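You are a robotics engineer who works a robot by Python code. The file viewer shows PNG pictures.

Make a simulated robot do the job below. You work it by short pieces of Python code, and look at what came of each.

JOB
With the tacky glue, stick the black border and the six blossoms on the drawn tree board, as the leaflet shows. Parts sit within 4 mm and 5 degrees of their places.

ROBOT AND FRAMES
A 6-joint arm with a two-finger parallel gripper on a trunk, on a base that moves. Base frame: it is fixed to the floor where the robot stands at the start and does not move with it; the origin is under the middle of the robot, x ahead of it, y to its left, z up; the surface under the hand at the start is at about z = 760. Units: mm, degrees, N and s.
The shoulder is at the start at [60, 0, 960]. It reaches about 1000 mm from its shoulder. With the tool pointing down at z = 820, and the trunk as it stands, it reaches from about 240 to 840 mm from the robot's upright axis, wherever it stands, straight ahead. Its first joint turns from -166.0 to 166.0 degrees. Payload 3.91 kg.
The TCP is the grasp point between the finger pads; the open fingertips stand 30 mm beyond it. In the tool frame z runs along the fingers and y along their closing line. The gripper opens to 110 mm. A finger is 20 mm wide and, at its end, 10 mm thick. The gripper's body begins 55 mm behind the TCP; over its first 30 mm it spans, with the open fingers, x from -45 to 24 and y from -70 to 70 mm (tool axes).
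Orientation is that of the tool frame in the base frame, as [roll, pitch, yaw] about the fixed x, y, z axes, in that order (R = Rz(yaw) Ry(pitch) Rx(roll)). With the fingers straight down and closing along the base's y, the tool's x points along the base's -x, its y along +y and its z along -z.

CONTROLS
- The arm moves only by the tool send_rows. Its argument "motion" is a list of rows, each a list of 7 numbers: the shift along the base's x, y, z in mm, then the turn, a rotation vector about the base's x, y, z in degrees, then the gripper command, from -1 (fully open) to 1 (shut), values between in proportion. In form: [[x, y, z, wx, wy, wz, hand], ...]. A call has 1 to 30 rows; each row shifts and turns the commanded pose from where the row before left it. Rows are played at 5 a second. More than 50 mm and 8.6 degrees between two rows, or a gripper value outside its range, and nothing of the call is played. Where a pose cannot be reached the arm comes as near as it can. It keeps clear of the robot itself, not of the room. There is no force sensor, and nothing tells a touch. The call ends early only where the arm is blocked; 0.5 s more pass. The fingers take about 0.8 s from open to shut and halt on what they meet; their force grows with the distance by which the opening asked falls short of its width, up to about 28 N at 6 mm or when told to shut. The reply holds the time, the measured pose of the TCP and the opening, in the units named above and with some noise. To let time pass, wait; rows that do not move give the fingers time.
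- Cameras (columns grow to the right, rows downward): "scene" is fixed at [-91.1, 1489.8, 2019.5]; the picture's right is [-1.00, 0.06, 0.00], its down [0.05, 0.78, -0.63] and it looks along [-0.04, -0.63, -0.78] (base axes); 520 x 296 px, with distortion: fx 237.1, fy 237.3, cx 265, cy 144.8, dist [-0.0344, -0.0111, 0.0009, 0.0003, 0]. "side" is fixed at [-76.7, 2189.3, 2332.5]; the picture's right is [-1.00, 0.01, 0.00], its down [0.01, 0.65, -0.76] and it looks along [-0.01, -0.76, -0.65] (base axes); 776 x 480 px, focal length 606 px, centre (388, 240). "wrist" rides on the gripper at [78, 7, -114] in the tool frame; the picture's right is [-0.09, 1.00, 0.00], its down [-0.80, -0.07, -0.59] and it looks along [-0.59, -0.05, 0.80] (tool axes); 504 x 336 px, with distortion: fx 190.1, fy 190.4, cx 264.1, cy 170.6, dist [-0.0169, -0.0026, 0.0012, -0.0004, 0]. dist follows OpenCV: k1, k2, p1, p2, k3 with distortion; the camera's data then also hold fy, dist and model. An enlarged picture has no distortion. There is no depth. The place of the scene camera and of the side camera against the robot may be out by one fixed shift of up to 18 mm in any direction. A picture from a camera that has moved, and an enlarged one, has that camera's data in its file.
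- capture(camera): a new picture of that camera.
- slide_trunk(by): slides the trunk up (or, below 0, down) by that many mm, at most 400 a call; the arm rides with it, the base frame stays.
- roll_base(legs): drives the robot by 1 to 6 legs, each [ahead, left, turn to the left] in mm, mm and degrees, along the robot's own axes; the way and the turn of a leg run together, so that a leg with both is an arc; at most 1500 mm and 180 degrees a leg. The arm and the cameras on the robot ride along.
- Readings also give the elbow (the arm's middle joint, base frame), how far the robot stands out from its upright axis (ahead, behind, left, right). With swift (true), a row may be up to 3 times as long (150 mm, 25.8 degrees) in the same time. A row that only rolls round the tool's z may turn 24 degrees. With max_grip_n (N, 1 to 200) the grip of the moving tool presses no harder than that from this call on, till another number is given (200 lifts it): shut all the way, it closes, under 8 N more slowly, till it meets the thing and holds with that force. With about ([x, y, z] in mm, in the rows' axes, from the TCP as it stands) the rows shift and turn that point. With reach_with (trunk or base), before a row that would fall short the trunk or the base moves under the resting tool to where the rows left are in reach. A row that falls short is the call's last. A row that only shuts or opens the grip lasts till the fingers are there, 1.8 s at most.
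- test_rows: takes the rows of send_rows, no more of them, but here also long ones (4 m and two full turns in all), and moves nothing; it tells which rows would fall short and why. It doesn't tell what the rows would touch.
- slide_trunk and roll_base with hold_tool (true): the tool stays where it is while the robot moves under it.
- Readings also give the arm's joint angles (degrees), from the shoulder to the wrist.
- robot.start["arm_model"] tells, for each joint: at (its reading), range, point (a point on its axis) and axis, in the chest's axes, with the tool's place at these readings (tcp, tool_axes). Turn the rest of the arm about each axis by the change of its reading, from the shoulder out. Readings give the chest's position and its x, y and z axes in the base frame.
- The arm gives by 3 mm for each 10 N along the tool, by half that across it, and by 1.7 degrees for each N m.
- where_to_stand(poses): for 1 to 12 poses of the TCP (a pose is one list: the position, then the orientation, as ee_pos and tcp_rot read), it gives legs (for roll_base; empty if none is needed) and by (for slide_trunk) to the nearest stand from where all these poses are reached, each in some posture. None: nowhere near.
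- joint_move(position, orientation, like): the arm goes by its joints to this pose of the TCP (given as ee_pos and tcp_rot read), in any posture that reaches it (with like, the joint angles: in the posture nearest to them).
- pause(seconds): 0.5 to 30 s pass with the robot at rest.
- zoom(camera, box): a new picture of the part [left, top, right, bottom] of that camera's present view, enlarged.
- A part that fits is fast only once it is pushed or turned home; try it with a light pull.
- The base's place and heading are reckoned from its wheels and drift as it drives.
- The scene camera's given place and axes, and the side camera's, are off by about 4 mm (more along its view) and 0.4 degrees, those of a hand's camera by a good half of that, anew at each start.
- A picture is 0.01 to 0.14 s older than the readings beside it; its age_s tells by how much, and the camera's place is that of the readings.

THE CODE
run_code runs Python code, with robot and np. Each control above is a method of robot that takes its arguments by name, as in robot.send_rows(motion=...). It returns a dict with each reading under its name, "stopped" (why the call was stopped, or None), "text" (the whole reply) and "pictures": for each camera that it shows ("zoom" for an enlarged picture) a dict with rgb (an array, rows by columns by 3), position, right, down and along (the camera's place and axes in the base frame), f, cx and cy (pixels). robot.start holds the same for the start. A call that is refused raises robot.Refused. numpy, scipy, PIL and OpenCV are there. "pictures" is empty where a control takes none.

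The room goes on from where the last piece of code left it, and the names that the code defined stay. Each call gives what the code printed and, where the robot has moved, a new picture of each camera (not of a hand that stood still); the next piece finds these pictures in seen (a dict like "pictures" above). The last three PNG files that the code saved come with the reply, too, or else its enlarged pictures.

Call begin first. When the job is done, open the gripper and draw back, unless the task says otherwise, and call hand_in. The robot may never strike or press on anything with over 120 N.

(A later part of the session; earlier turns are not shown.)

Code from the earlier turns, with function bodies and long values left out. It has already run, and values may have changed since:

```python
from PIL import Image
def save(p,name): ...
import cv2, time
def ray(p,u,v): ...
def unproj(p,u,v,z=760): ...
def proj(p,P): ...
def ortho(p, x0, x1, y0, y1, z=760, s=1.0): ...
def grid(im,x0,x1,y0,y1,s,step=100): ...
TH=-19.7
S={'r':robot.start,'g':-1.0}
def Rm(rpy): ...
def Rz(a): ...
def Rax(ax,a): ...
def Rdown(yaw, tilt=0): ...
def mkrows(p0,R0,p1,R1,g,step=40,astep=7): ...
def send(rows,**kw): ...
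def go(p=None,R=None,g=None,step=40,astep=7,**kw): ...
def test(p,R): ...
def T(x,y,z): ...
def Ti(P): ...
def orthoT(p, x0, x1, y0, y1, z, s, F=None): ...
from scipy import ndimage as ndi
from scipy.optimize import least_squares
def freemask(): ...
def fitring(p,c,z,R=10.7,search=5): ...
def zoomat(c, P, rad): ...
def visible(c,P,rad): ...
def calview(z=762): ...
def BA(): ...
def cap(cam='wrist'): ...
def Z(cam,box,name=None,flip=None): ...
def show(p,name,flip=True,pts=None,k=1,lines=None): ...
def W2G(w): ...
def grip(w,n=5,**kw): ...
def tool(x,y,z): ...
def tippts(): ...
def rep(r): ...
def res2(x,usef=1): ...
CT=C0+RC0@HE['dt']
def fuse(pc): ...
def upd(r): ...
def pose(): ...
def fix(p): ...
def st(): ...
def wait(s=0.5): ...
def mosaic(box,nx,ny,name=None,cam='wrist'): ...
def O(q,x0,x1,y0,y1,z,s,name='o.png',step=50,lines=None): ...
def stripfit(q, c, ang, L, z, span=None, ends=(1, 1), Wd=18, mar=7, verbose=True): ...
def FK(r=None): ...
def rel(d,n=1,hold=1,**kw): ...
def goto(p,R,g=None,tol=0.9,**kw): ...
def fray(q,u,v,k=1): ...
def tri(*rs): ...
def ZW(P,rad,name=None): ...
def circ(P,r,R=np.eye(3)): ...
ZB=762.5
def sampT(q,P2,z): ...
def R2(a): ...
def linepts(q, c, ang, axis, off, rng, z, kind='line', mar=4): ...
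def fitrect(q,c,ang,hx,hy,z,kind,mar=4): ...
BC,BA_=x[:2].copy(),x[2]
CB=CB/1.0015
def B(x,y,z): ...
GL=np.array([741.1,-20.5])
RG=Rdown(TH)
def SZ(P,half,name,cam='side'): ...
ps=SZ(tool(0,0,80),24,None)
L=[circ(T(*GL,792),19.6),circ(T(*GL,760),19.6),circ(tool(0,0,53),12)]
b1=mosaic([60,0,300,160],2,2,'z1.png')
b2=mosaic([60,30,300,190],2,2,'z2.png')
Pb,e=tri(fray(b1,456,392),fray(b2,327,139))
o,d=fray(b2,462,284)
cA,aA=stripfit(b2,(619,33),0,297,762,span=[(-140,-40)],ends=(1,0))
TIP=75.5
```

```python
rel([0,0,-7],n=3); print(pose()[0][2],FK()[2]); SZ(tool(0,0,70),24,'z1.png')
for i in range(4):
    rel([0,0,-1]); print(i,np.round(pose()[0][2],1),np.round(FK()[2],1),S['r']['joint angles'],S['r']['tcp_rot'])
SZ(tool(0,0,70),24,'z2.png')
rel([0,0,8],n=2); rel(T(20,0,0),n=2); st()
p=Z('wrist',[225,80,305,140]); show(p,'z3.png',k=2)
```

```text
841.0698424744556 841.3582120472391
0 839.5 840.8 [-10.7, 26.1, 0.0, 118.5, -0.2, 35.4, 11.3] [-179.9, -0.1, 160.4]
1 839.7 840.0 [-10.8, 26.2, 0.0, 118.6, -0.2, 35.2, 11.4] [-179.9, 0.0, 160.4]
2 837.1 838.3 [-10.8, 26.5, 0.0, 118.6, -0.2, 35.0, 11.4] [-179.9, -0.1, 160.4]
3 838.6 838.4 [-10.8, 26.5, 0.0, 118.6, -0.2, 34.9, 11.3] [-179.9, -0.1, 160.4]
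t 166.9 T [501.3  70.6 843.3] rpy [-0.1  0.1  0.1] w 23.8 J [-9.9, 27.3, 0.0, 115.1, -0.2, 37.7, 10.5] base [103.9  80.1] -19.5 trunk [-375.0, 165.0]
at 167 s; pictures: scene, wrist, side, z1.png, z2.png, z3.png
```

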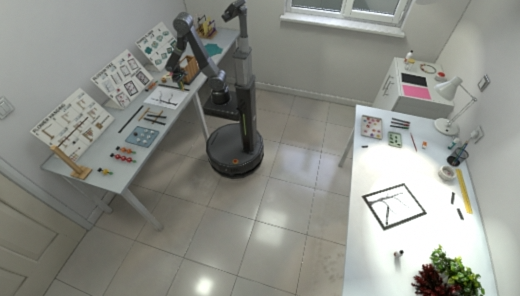

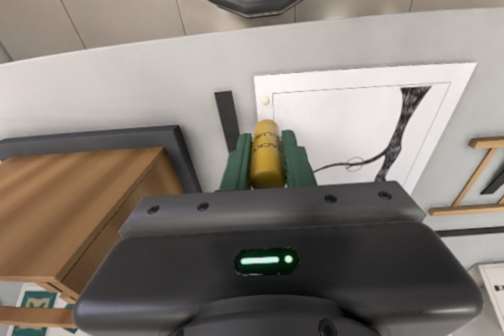

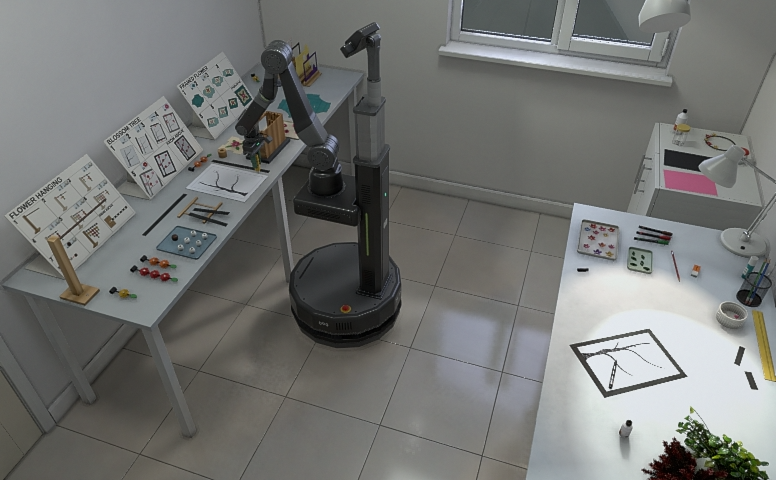

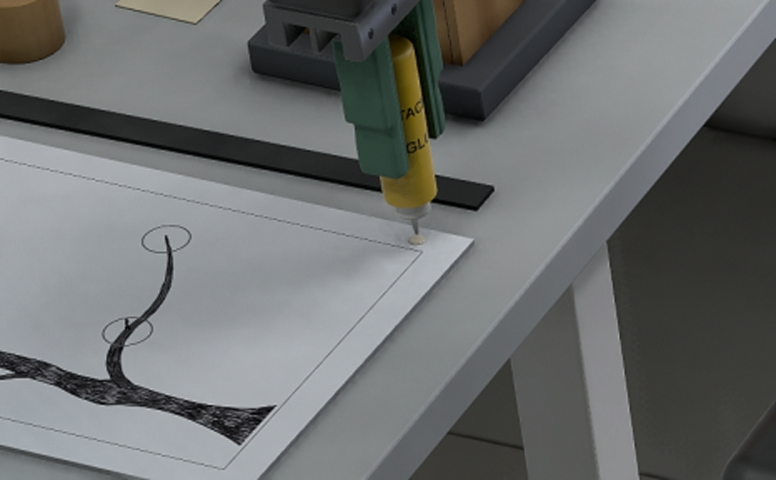

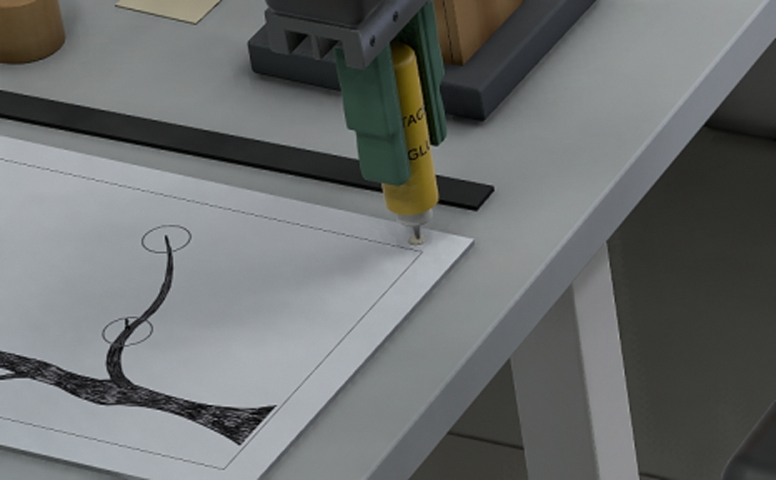

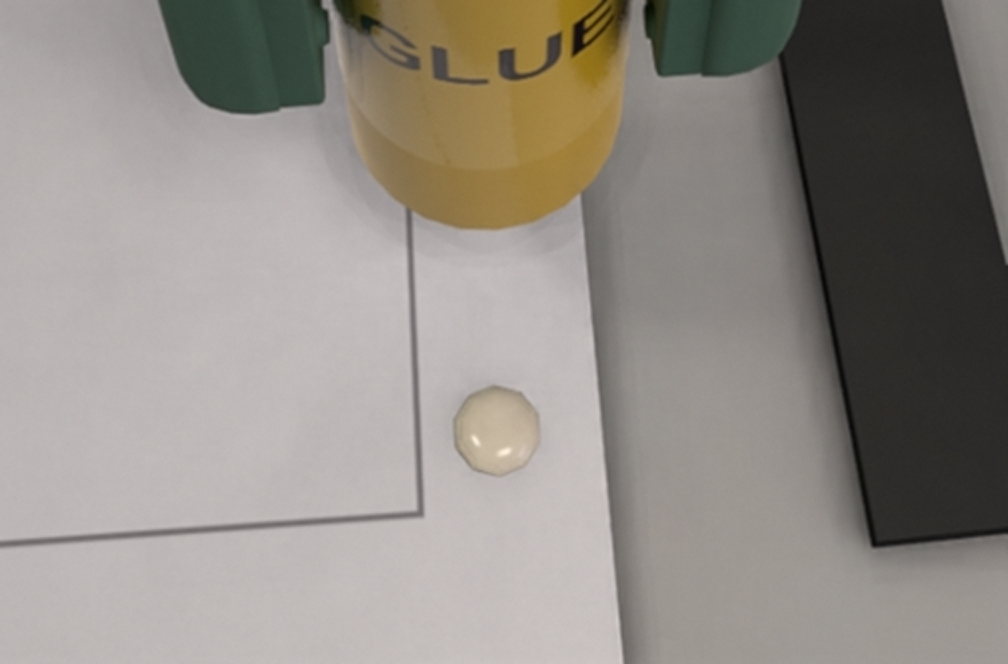

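```python
def zr(n=1): return [[0,0,0,0,0,0,S['g']]]*n
def dab(pts,up=12,low=1.5,hold=3):
    for (x,y) in pts:
        p0,R0=pose(); Pu=B(x,y,ZB+TIP+up)
        send(mkrows(p0,R0,Pu,RG,S['g'],step=35)+zr(1))
        p0,R0=pose(); Pd=B(x,y,ZB+TIP+low); d=Pd-p0
        send([[*map(float,d/2),0,0,0,S['g']]]*2+zr(hold)); zl=pose()[0][2]
        send([[0,0,up-low,0,0,0,S['g']]])
        print('dab',x,y,'tip height',round(zl-ZB-TIP,1),'t',S['r']['clock'])
rel([0,0,5],hold=0)
dab([(-62,-96),(0,-96),(62,-96),(125,-96)])
go(T(700,60,930),RG); st()
qd=mosaic([200,0,330,130],2,2,'z1.png')
SZ(B(0,-96,ZB),32,'z2.png')
```

```text
dab -62 -96 tip height 1.4 t 170.1
dab 0 -96 tip height 2.6 t 172.9
dab 62 -96 tip height 1.6 t 175.9
dab 125 -96 tip height 1.0 t 178.6
t 180.1 T [700.4  61.2 929.8] rpy [0.  0.2 0.1] w 23.8 J [-5.1, 38.0, 0.0, 76.2, 0.0, 65.9, 5.4] base [103.9  80.1] -19.5 trunk [-375.0, 165.0]
at 180 s; pictures: scene, wrist, side, z1.png, z2.png
```

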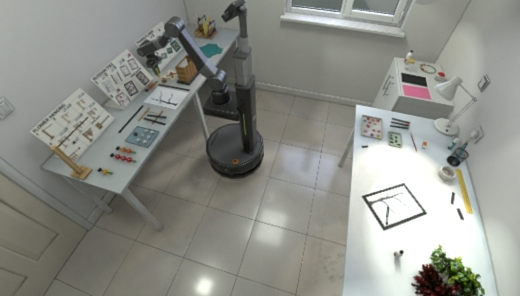

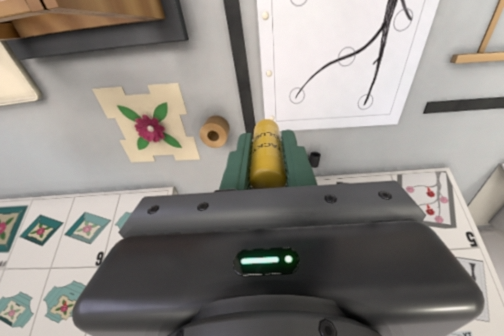

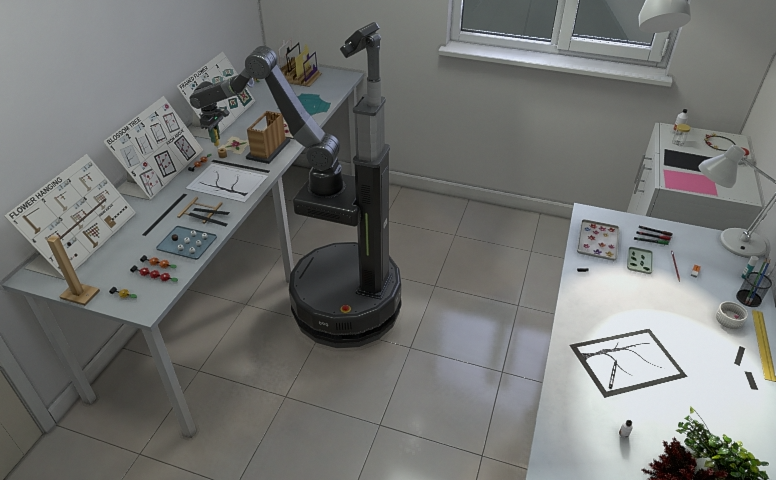

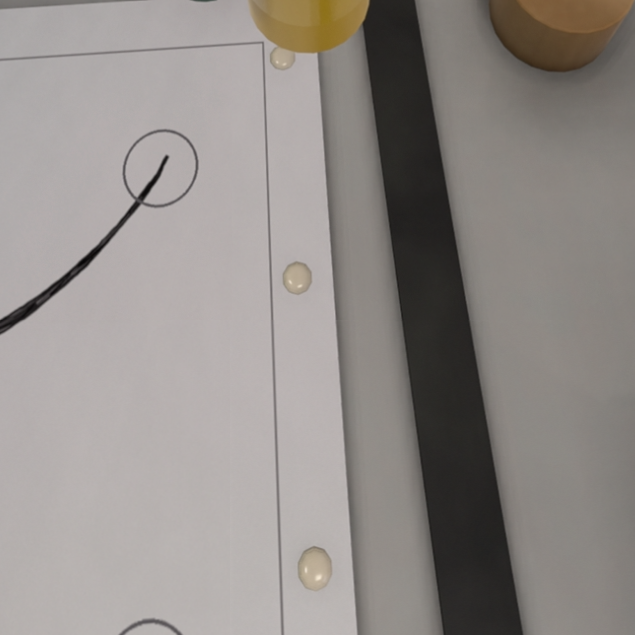

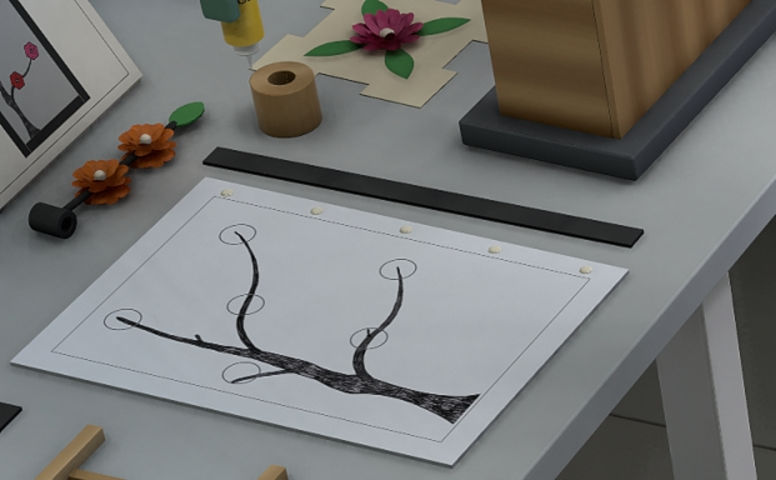

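```python
def edgecircle(p,c3,Rax_,r,angs,mar=2.0,chan=None):
    # fit circle (centre in its plane) to strongest colour edge; c3 world centre guess, Rax_ plane axes
    img=p['rgb'].astype(np.float32); a=np.radians(np.array(angs,float)); c=np.array(c3,float)
    for it in range(2):
        rs=np.arange(r-mar,r+mar,0.05); D=np.stack([np.cos(a),np.sin(a),0*a],-1)@Rax_.T
        P=c+rs[None,:,None]*D[:,None,:]; uv=proj(p,P).astype(np.float32)
        im=cv2.remap(img,uv[...,0],uv[...,1],cv2.INTER_LINEAR)
        if chan is not None: im=(im@np.array(chan,np.float32))[...,None]
        g=np.linalg.norm(np.gradient(ndi.gaussian_filter1d(im,3,axis=1),axis=1),axis=2); k=g.argmax(1)
        X=rs[k]*np.cos(a); Y=rs[k]*np.sin(a)
        ft=least_squares(lambda x:np.hypot(X-x[0],Y-x[1])-r,[0,0],loss='soft_l1',f_scale=0.15)
        c=c+Rax_@np.array([*ft.x,0]); mar=1.2
    return c,float(np.median(np.abs(ft.fun)))
def align_glue(name='z1.png'):
    p=Z('wrist',[225,80,305,140]); p0,R0=p['tcp']
    ct,e1=edgecircle(p,p0+R0@[0,0,53],R0,11.8,np.arange(-85,86,5),chan=[0.5,0.5,-1])
    ch,e2=edgecircle(p,T(*GL,792),Rz(TH),8.6,np.arange(0,360,6),mar=2.5)
    show(p,name,k=2,lines=[circ(ct,11.8,R0),circ(ch,8.6),circ(ch,19.6)])
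    d=ch-ct; print('tube in tool',np.round(R0.T@(ct-p0),2),e1,'hole',np.round(Ti(ch),1),e2,'delta',np.round(Ti(d),2)); return d
goto(T(*GL,905),RG); st()
d=align_glue()
```

```text
t 182.8 T [740.9 -19.2 904.3] rpy [-0.5  0.   0. ] w 23.8 J [3.1, 45.2, 0.0, 68.1, -0.5, 66.8, -2.5] base [103.9  80.1] -19.5 trunk [-375.0, 165.0]
tube in tool [-0.1   0.11 53.  ] 0.04203043361269643 hole [740.8 -20.8 792. ] 0.051730449380467114 delta [ -0.23  -1.26 -59.35]
at 183 s; pictures: scene, wrist, side, z1.png
```

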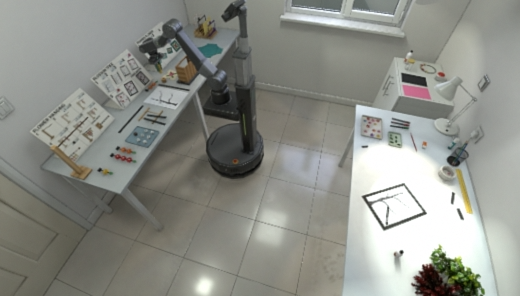

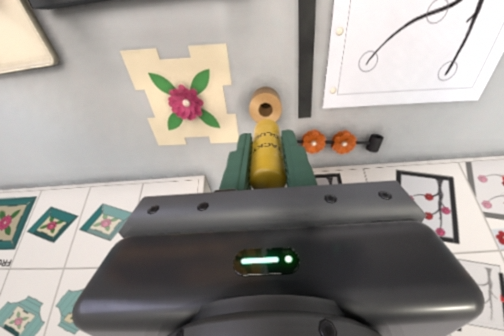

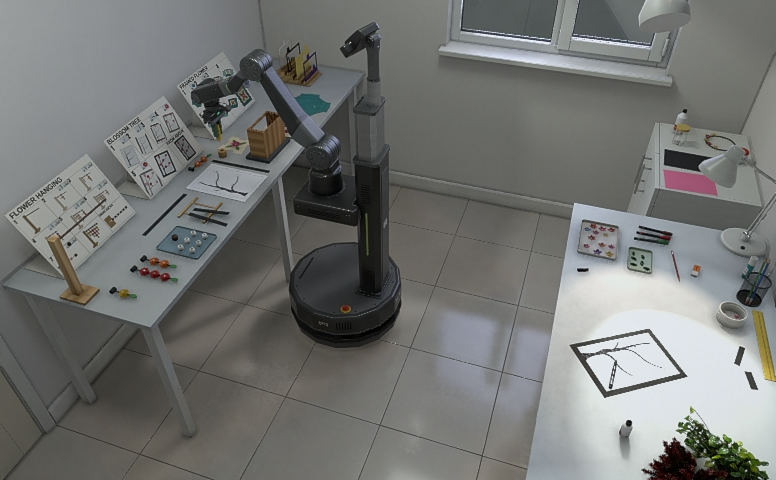

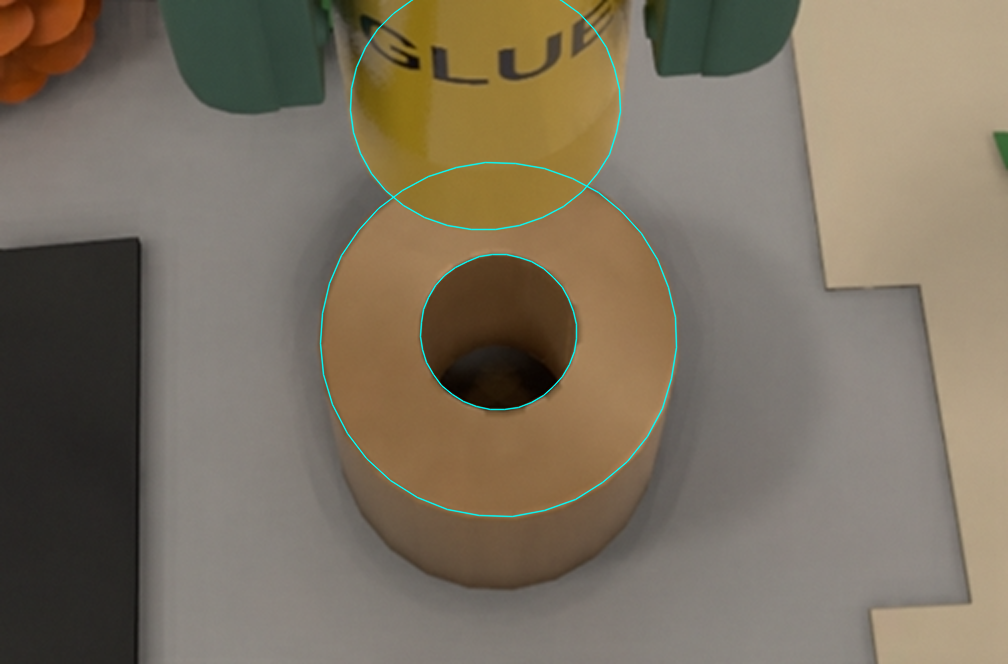

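```python
def align_low(name='z1.png'):
    p=Z('wrist',[225,90,305,150]); p0,R0=p['tcp']
    ct,e1=edgecircle(p,p0+R0@[0,0,53],R0,11.8,np.arange(-85,86,5),chan=[0.5,0.5,-1])
    ch,e2=edgecircle(p,T(*GL,792),Rz(TH),19.6,list(range(60,135,4))+list(range(225,300,4))+list(range(150,211,6)),mar=2.0)
    if name: show(p,name,k=2,lines=[circ(ct,11.8,R0),circ(ch,8.6),circ(ch,19.6)])
    d=ch-ct; print('low: tube in tool',np.round(R0.T@(ct-p0),2),round(e1,2),'holder',np.round(Ti(ch),1),round(e2,2),'delta',np.round(Ti(d),2)); return d
rel([d[0],d[1],-20],n=2,hold=0); rel([0,0,-25],n=3); d=align_low()
```

```text
low: tube in tool [ 0.03  0.14 53.  ] 0.04 holder [740.9 -20.6 792. ] 0.13 delta [ -0.38  -0.04 -14.46]
at 185 s; pictures: scene, wrist, side, z1.png
```

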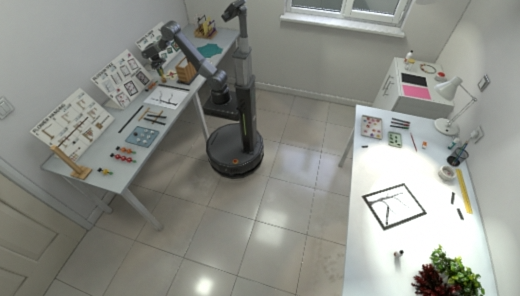

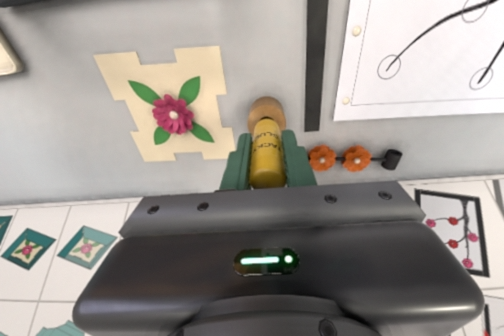

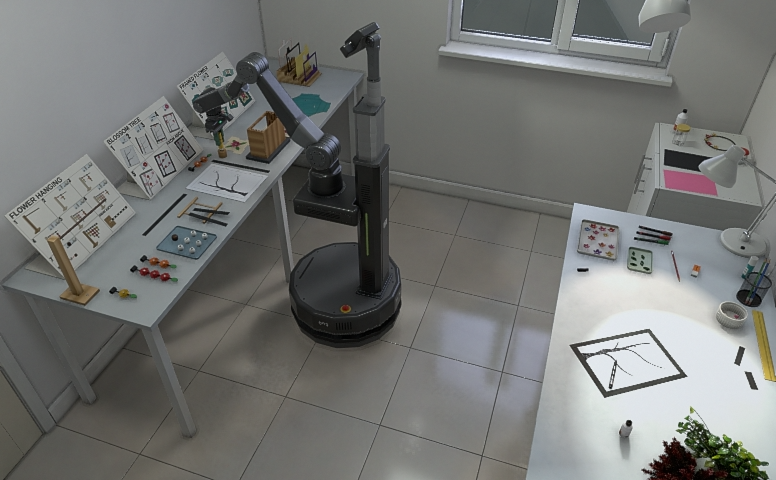

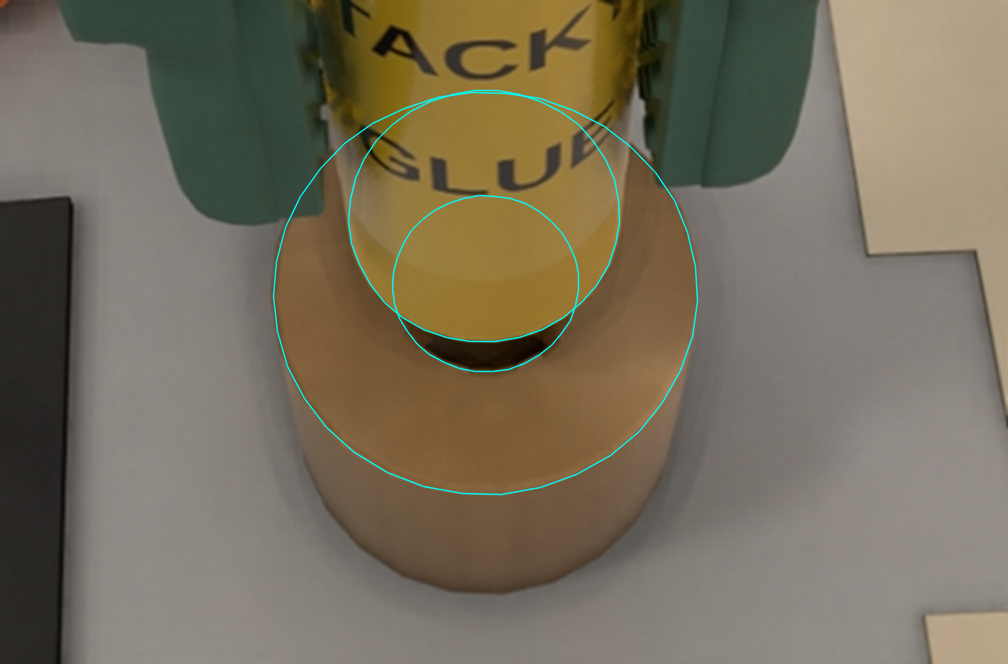

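```python
rel([d[0],d[1],-14],n=4); st(); d=align_low()
```

```text
t 185.7 T [739.8 -20.4 845.1] rpy [-0.5  0.  -0.1] w 23.8 J [3.2, 49.6, 0.0, 70.8, -0.5, 59.5, -2.6] base [103.9  80.1] -19.5 trunk [-375.0, 165.0]
low: tube in tool [-0.06  0.12 53.  ] 0.04 holder [739.9 -20.4 792. ] 0.11 delta [ 0.11  0.31 -0.06]
at 186 s; pictures: scene, wrist, side, z1.png
```

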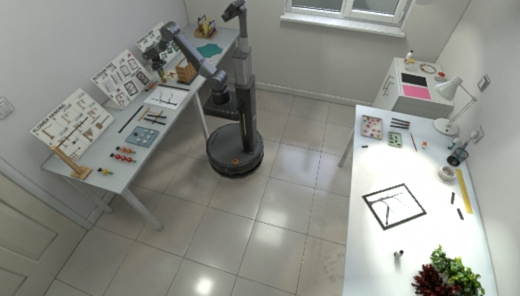

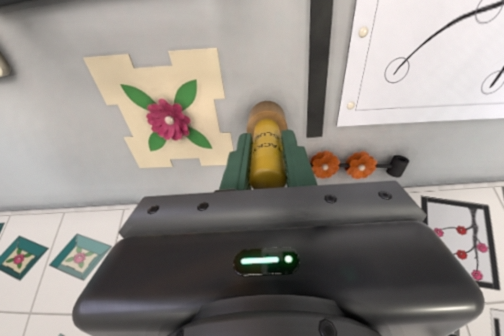

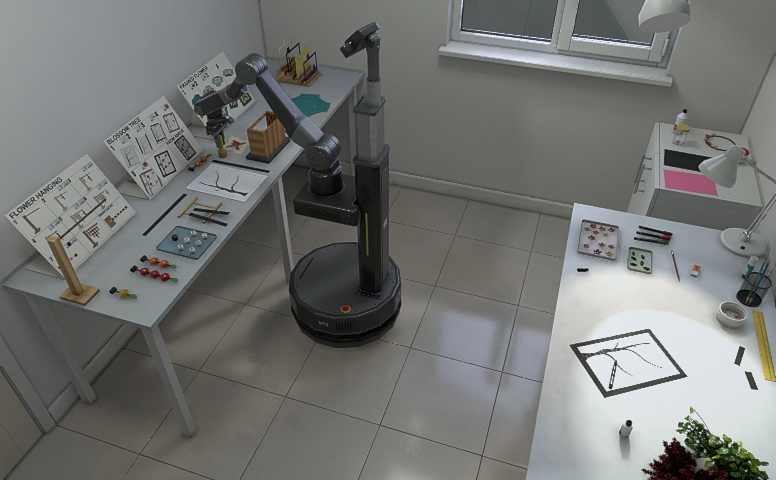

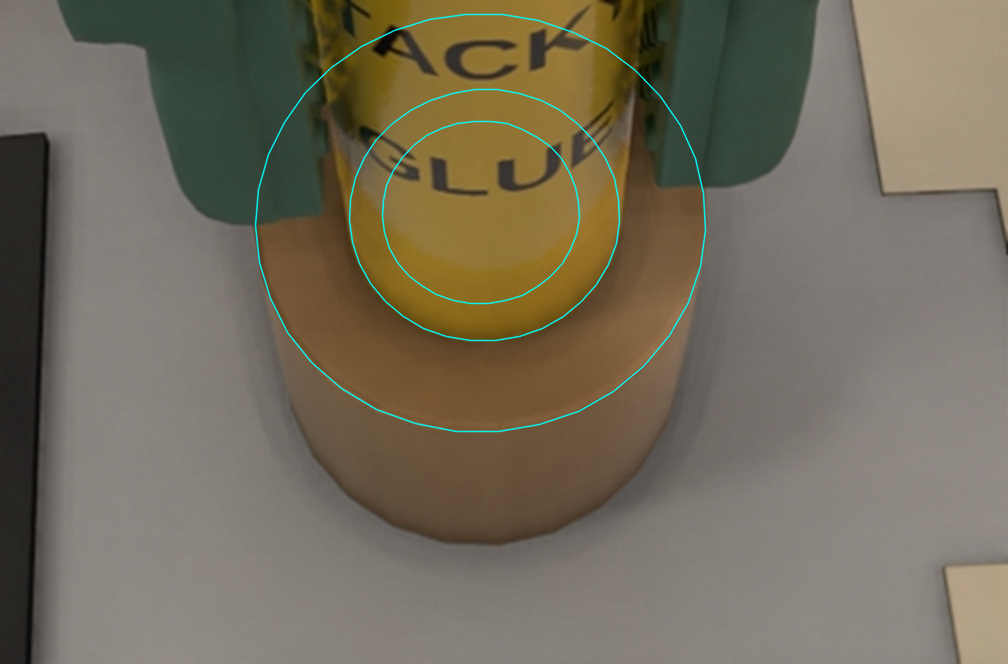

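```python
grip(45,3,max_grip_n=15); rel([0,0,100],n=4,hold=0)
go(T(575,60,985),Rdown(TH),g=W2G(100)); wait(); st()
qa=mosaic([190,0,330,190],2,4)
cA,aA=stripfit(qa,cA,aA,297,762)
def boardfit(q,idx=range(6),search=5):
    P=[];Q=[]
    for i in idx:
        g=BC+R2(BA_)@CB[i]
        uv=proj(q,T(*g,ZB)); H,W=q['rgb'].shape[:2]
        if not(40<uv[0]<W-40 and 40<uv[1]<H-40): continue
        fr=fitring(q,g,ZB,search=search)
        if fr is None or fr[2]<0.45: continue
        P.append(CB[i]); Q.append(fr[0])
    P=np.array(P);Q=np.array(Q)
    ft=least_squares(lambda x:(x[:2]+x[3]*P@R2(x[2]).T-Q).ravel(),[*BC,BA_,1]); print('board',np.round(ft.x,3),len(P),'res',np.round(np.abs(ft.fun).max(),2)); return ft.x
Image.fromarray(qa['rgb'][::-1,::-1]).save('z1.png')
RA=Rdown(TH+aA); OFFA=24
gA=cA+OFFA*np.array([np.cos(np.radians(aA)),np.sin(np.radians(aA))])
goto(T(*gA,900),RA,g=W2G(30)); st()
SZ(tool(0,0,-30),45,'z2.png')
```

```text
t 190.8 T [576.1  60.5 984.3] rpy [0.1 0.  0. ] w 99.3 J [-6.5, 19.9, 0.0, 93.9, 0.1, 66.1, 6.9] base [103.9  80.1] -19.5 trunk [-375.0, 165.0]
strip c [618.3  31.5] ang 0.96 w 18.2 L 296.7999999999983 n 139 / 139
t 195.1 T [640.9  32.5 901. ] rpy [-0.1  0.2  1. ] w 29.5 J [-2.4, 34.1, 0.0, 88.6, -0.2, 57.3, 1.9] base [103.9  80.1] -19.5 trunk [-375.0, 165.0]
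at 195 s; pictures: scene, wrist, side, z1.png, z2.png
```

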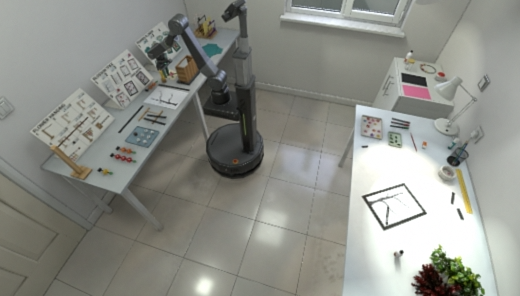

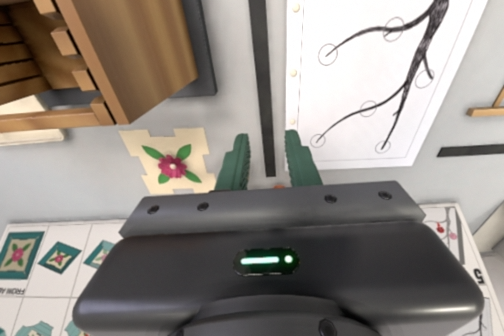

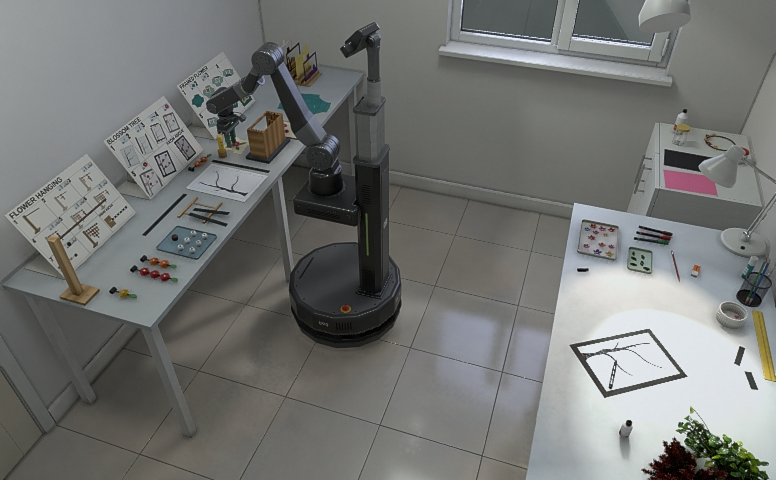

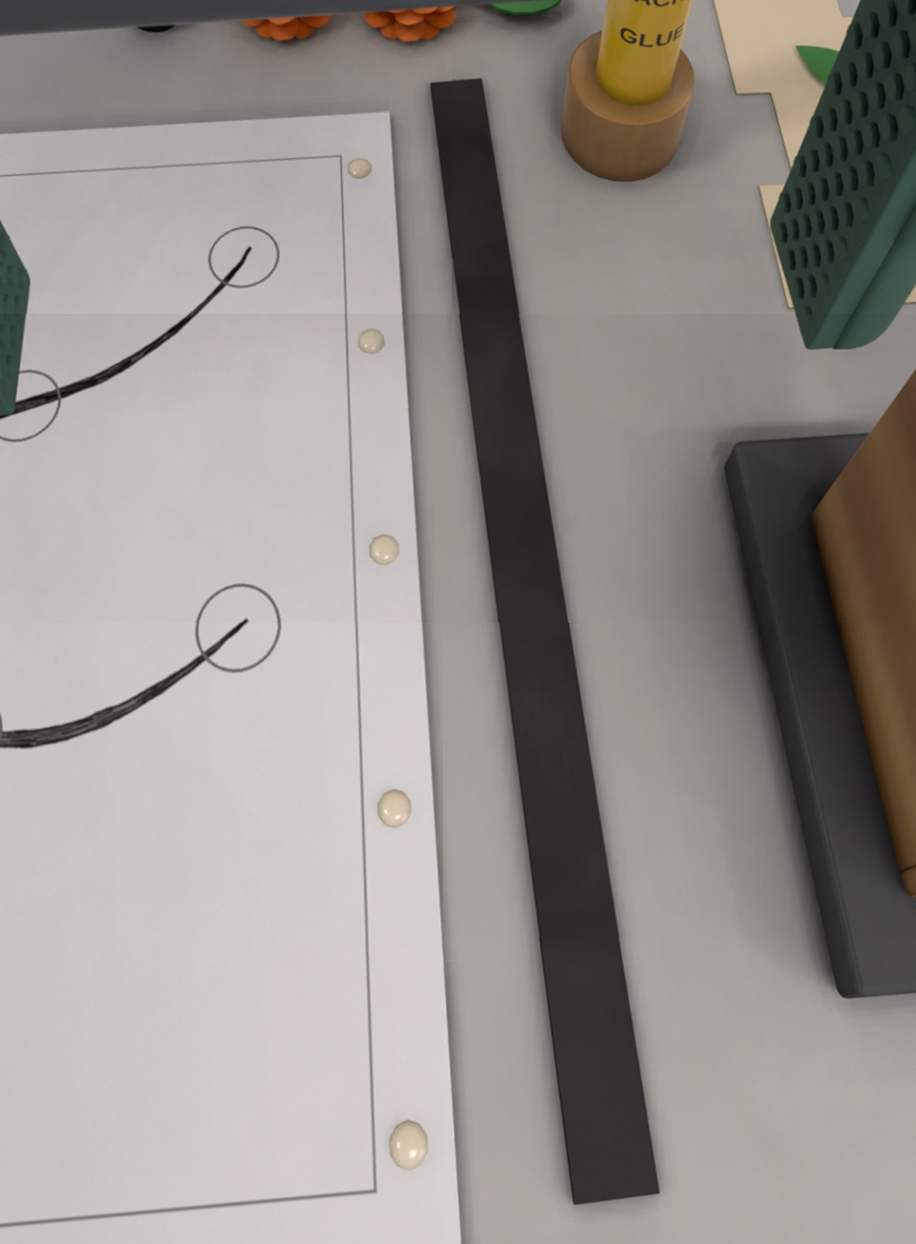

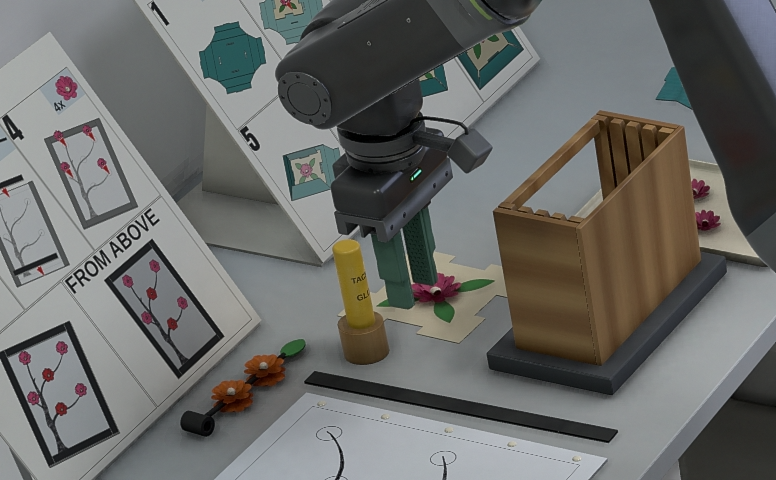

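```python
def zest(): return 0.5*pose()[0][2]+0.5*(FK()[2]-0.4)
def lower_to(z,xy=None,n=3):
    p0,_=pose(); d=np.array([0,0,z-zest()])
    if xy is not None: d[:2]=(np.array(xy)[:2]-p0[:2])*0.7
    rel(d,n=n)
go(T(*gA,830),RA,g=W2G(26),step=25); goto(T(*gA,797),RA,step=15); st()
lower_to(789.3,T(*gA,0)); st(); print(zest())
grip(0,3,max_grip_n=15); st(); gp=pose()
p=Z('wrist',[220,100,320,170],'z1.png')
rel([0,0,22],n=4); st()
inA=gp[1].T@(T(*cA,761)-gp[0]); print('strip centre in tool',inA)
```

```text
t 198.2 T [642.4  31.4 797. ] rpy [ 0.  -0.1  1. ] w 25.5 J [-2.2, 44.8, 0.0, 92.3, 0.0, 42.7, 1.6] base [103.9  80.1] -19.5 trunk [-375.0, 165.0]
t 199.1 T [641.8  32.3 790. ] rpy [ 0.  -0.1  1. ] w 25.5 J [-2.3, 45.6, 0.0, 92.4, 0.0, 41.8, 1.8] base [103.9  80.1] -19.5 trunk [-375.0, 165.0]
789.6906361081999
t 200.7 T [644.2  31.8 789.1] rpy [-0.1  0.   0.7] w 17.2 J [-2.3, 45.6, 0.0, 92.2, 0.0, 42.0, 2.0] base [103.9  80.1] -19.5 trunk [-375.0, 165.0]
t 201.8 T [642.6  31.9 810.8] rpy [-0.   0.   0.7] w 17.2 J [-2.2, 43.2, 0.0, 91.8, 0.0, 44.8, 2.0] base [103.9  80.1] -19.5 trunk [-375.0, 165.0]
strip centre in tool [25.8708598   0.07192015 28.05961656]
at 202 s; pictures: scene, wrist, side, z1.png
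```

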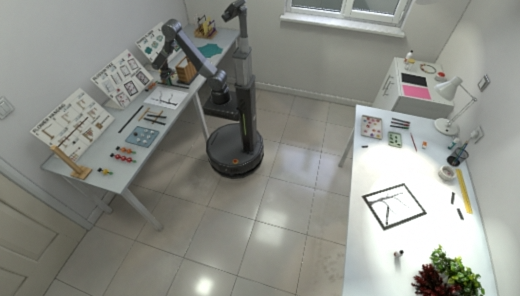

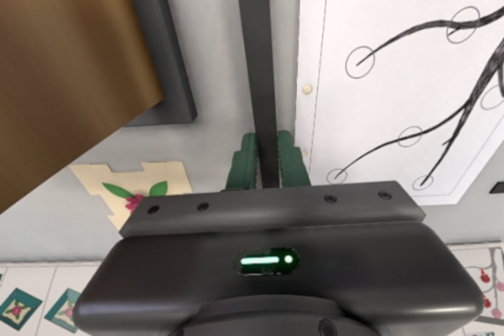

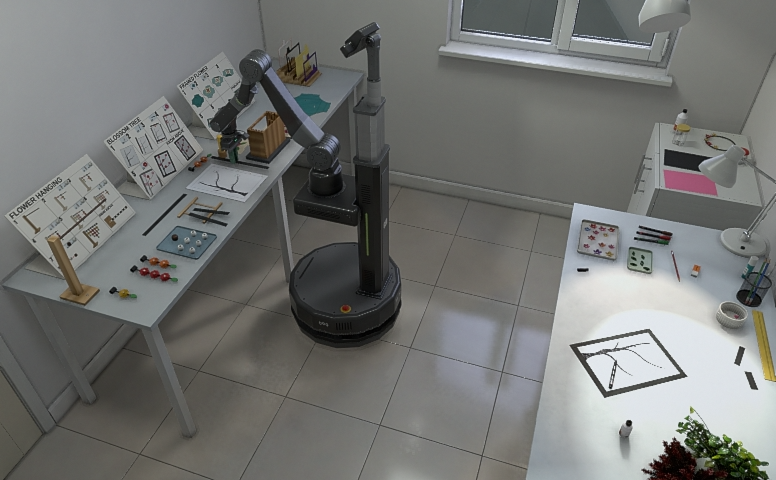

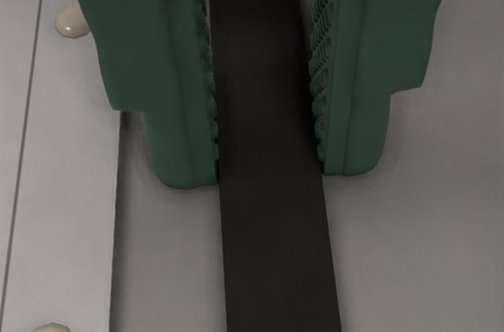

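```python
def locate(mask=None,verbose=True):
    # pose of the tool in the board frame from the circles (x,y,height of fingertips over board,yaw)
    c=cap(); p0,R0=c['tcp']; rays=[]
    for i in range(6):
        if i in DONE: continue
        P=B(*CB[i],ZB)
        ok=True
        for dx,dy in [(0,0),(13,0),(-13,0),(0,13),(0,-13)]:
            u,v=proj(c,P+T(dx,dy,0))
            if not(2<u<501 and 2<v<178) or (232<u<308 and v>126): ok=False
        if not ok: continue
        p=zoomat(c,P,20); fr=fitring(p,BC+R2(BA_)@CB[i],ZB)
        if fr is None or fr[2]<0.45: continue
        d=T(*fr[0],ZB)-p['position']; rays.append((i,p['tcp'][1].T@d/np.linalg.norm(d)))
    if len(rays)<2: print('too few circles',len(rays)); return None
    def rs(x):
        R=Rz(x[3])@R0; o=p0+x[:3]+R@CT; out=[]
        for i,d in rays:
            dd=R@d; out+=list((o+dd*(ZB-o[2])/dd[2]-B(*CB[i],ZB))[:2]/0.15)
        return np.array(out+list(x[:3]/1.5)+[x[3]/0.2])
    ft=least_squares(rs,np.zeros(4)); p=p0+ft.x[:3]; R=Rz(ft.x[3])@R0
    if verbose: print('locate n',len(rays),'corr',np.round(Ti(ft.x[:3]),2),round(ft.x[3],2),'res',round(np.abs(ft.fun[:-4]).max()*0.15,2),'| tips in board',np.round(inB(p+R@[0,0,30]),2),'yaw',round(yawB(R),2))
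    return p,R
def inB(P): t=Ti(P); return np.r_[(t[:2]-BC)@R2(BA_),t[2]-ZB]
def yawB(R): v=-R[:,0]; return (np.degrees(np.arctan2(v[1],v[0]))-TH-BA_+180)%360-180
def inhand(xs=(14,80)):
    # strip's centre line in the tool frame (top face at z=28)
    q=mosaic([225,0,305,135],1,3); p0,R0=q['tcp']; a=np.arange(xs[0],xs[1],2.); b=np.arange(-14,14,0.1); Bq,A=np.meshgrid(b,a)
    P=p0+np.stack([A,Bq,0*A+28],-1)@R0.T; uv=proj(q,P).astype(np.float32); im=ndi.gaussian_filter1d(cv2.remap(q['rgb'],uv[...,0],uv[...,1],cv2.INTER_LINEAR).astype(np.float32).mean(2),2,axis=1); g=np.gradient(im,axis=1); h=len(b)//2
    e1=b[g[:,:h].argmin(1)]; e2=b[h+g[:,h:].argmax(1)]; ok=np.abs(e2-e1-18)<1.2
    ft=least_squares(lambda x:x[0]+x[1]*a[ok]-(e1+e2)[ok]/2,[0,0],loss='soft_l1',f_scale=0.1).x; wf=np.polyfit(a[ok],(e2-e1)[ok],1)
    print('in hand: y0',round(ft[0],2),'angle',round(np.degrees(ft[1]),2),'width',np.round(np.polyval(wf,xs),2),ok.sum()); return ft
DONE=set()
RP=Rdown(TH+BA_)
goto(B(24.4,-97,ZB+38),RP,step=20); st()
lp=locate(); ih=inhand()
for a in (24.4+148.5,24.4,24.4-148.5): print(np.round(inB(lp[0]+lp[1]@[a,ih[0]+ih[1]*a,30]),2))
SZ(B(0,-96,ZB),30,'z2.png')
p=Z('wrist',[200,20,340,140]); show(p,'z1.png',k=2)
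```

```text
t 203.8 T [630.9  67.8 800. ] rpy [-0.1  0.1 -0.7] w 17.2 J [-6.8, 43.3, 0.0, 94.7, -0.2, 42.0, 8.1] base [103.9  80.1] -19.5 trunk [-375.0, 165.0]
locate n 4 corr [-0.72  1.51  0.42] 0.01 res 0.09 | tips in board [ 23.87 -95.49   7.9 ] yaw 0.15
in hand: y0 0.19 angle -0.38 width [17.9  17.97] 33
[-149.03  -96.9     8.2 ]
[ -0.53 -95.52   7.95]
[147.96 -94.14   7.69]
at 204 s; pictures: scene, wrist, side, z2.png, z1.png
```

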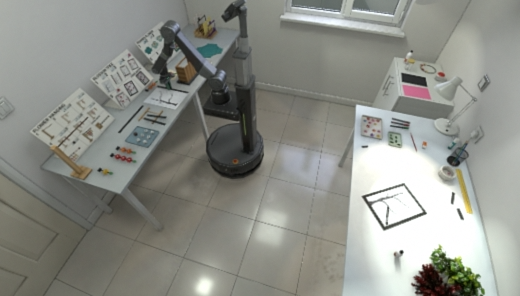

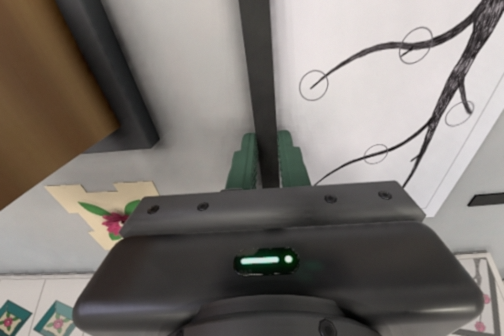

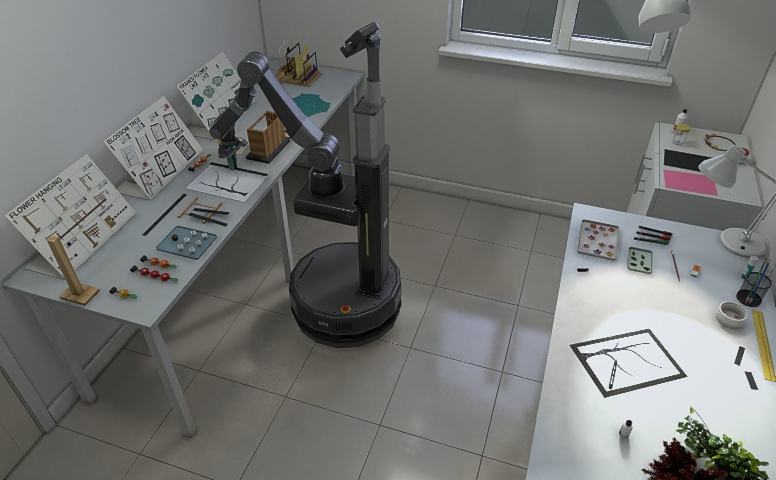

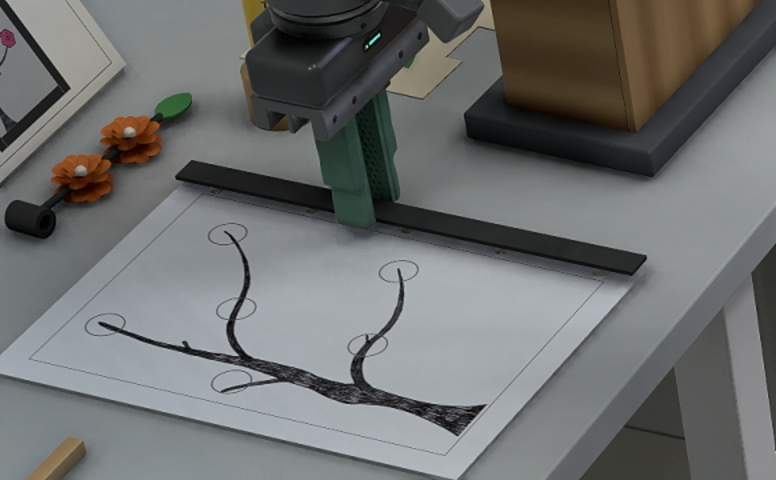

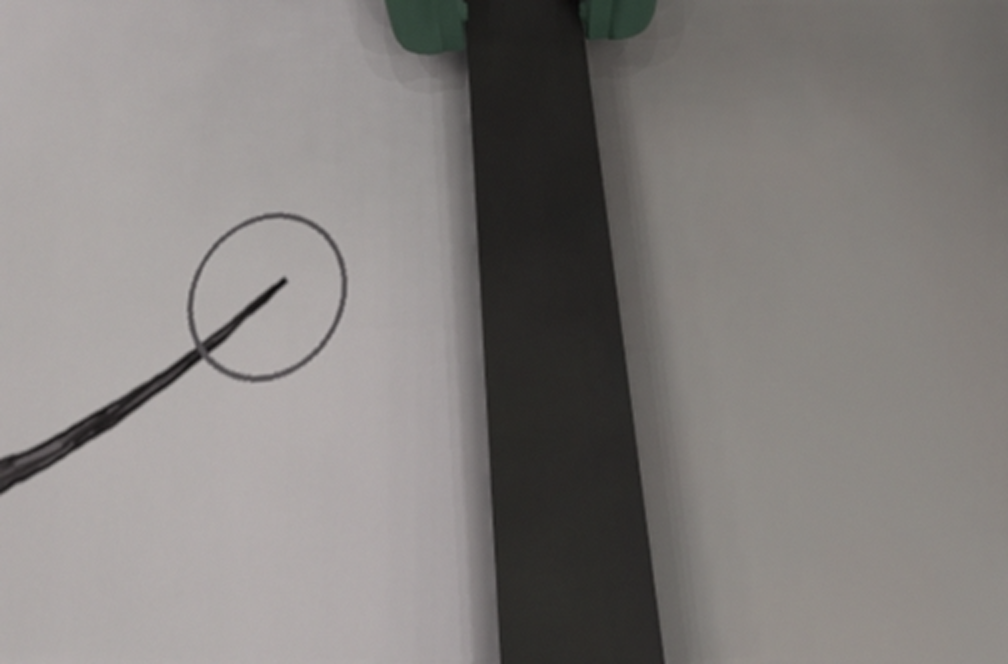

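```python
def servo(pt,dang,tx,ty,tyaw,h,n=4,tol=0.45,atol=0.15):
    # pt: part's point in tool frame; dang: part yaw minus tool yaw; bring it to board (tx,ty), yaw tyaw, pt height h
    for i in range(n):
        lp=locate(verbose=False)
        if lp is None: return None
        p,R=lp; P=p+R@np.array(pt,float); e=B(tx,ty,ZB+h)-P; ea=(tyaw-(yawB(R)+dang)+180)%360-180
        print('  servo: part at',np.round(inB(P),2),'yaw err',round(ea,2),'t',S['r']['clock'])
        if np.linalg.norm(e[:2])<tol and abs(ea)<atol and abs(e[2])<1: return lp
        if i==n-1: return lp
        d=e+(P-p)-Rz(ea)@(P-p)
        send([[*map(float,d),0,0,float(ea),S['g']]]+zr(2))
ptA=[24.4,ih[0]+ih[1]*24.4,30]
lp=servo(ptA,-np.degrees(ih[1]),0,-97,0,4.5,n=5)
```

```text
servo: part at [ -0.53 -95.53   7.95] yaw err -0.53 t 203.8
  servo: part at [  0.4  -96.86   4.4 ] yaw err -0.03 t 204.5
at 205 s; pictures: scene, wrist, side, 675_zoom.png, 676_zoom.png, 677_zoom.png
```

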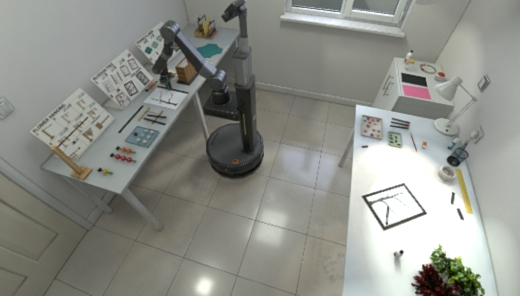

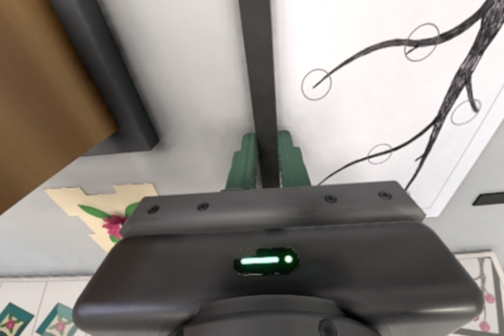

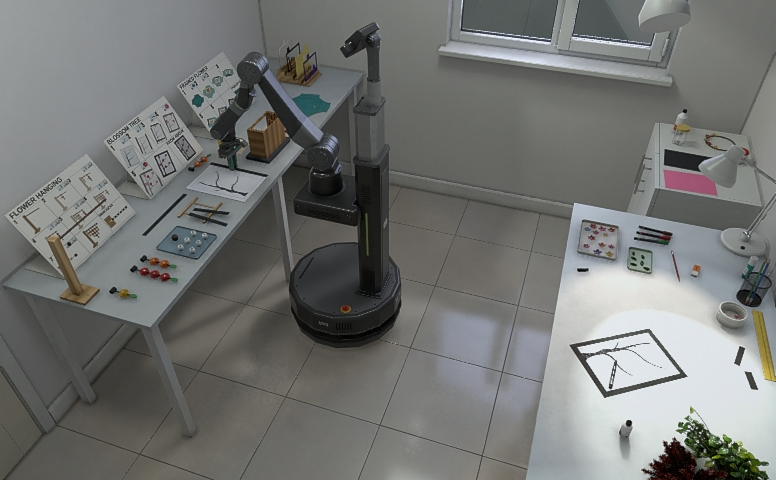

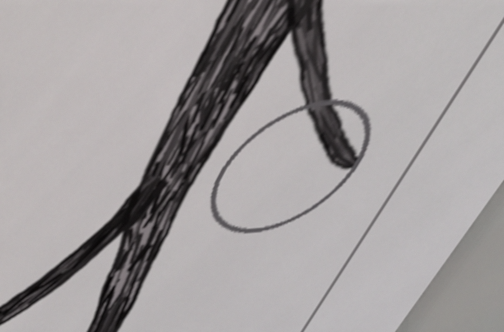

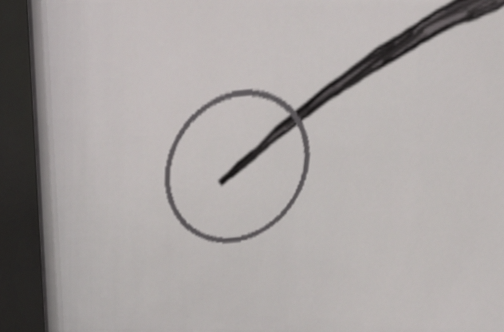

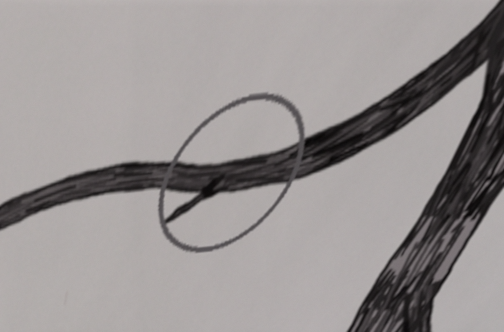

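```python
rel([0,0,-5.6],n=3,hold=2); locate(); wait(2.0)
rel([0,0,1.2],hold=1); locate()
grip(25,3); rel([0,0,10],n=2); st(); locate()
p=Z('wrist',[200,20,340,160]); show(p,'z1.png',k=2)
SZ(B(0,-96,ZB),30,'z2.png')
```

```text
locate n 4 corr [-0.84  1.23 -0.1 ] -0.01 res 0.08 | tips in board [ 24.57 -97.21   0.59] yaw -0.36
locate n 4 corr [-1.    1.27 -0.11] 0.01 res 0.06 | tips in board [ 24.58 -97.23   0.59] yaw -0.35
t 210.2 T [630.6  65.9 802. ] rpy [ 0.  -0.3 -1.7] w 25.1 J [-6.5, 43.0, 0.0, 94.7, -0.1, 42.0, 8.6] base [103.9  80.1] -19.5 trunk [-375.0, 165.0]
locate n 4 corr [-0.09  2.73  0.59] 0.08 res 0.09 | tips in board [ 24.43 -96.15  10.1 ] yaw -0.76
at 210 s; pictures: scene, wrist, side, z1.png, z2.png
```

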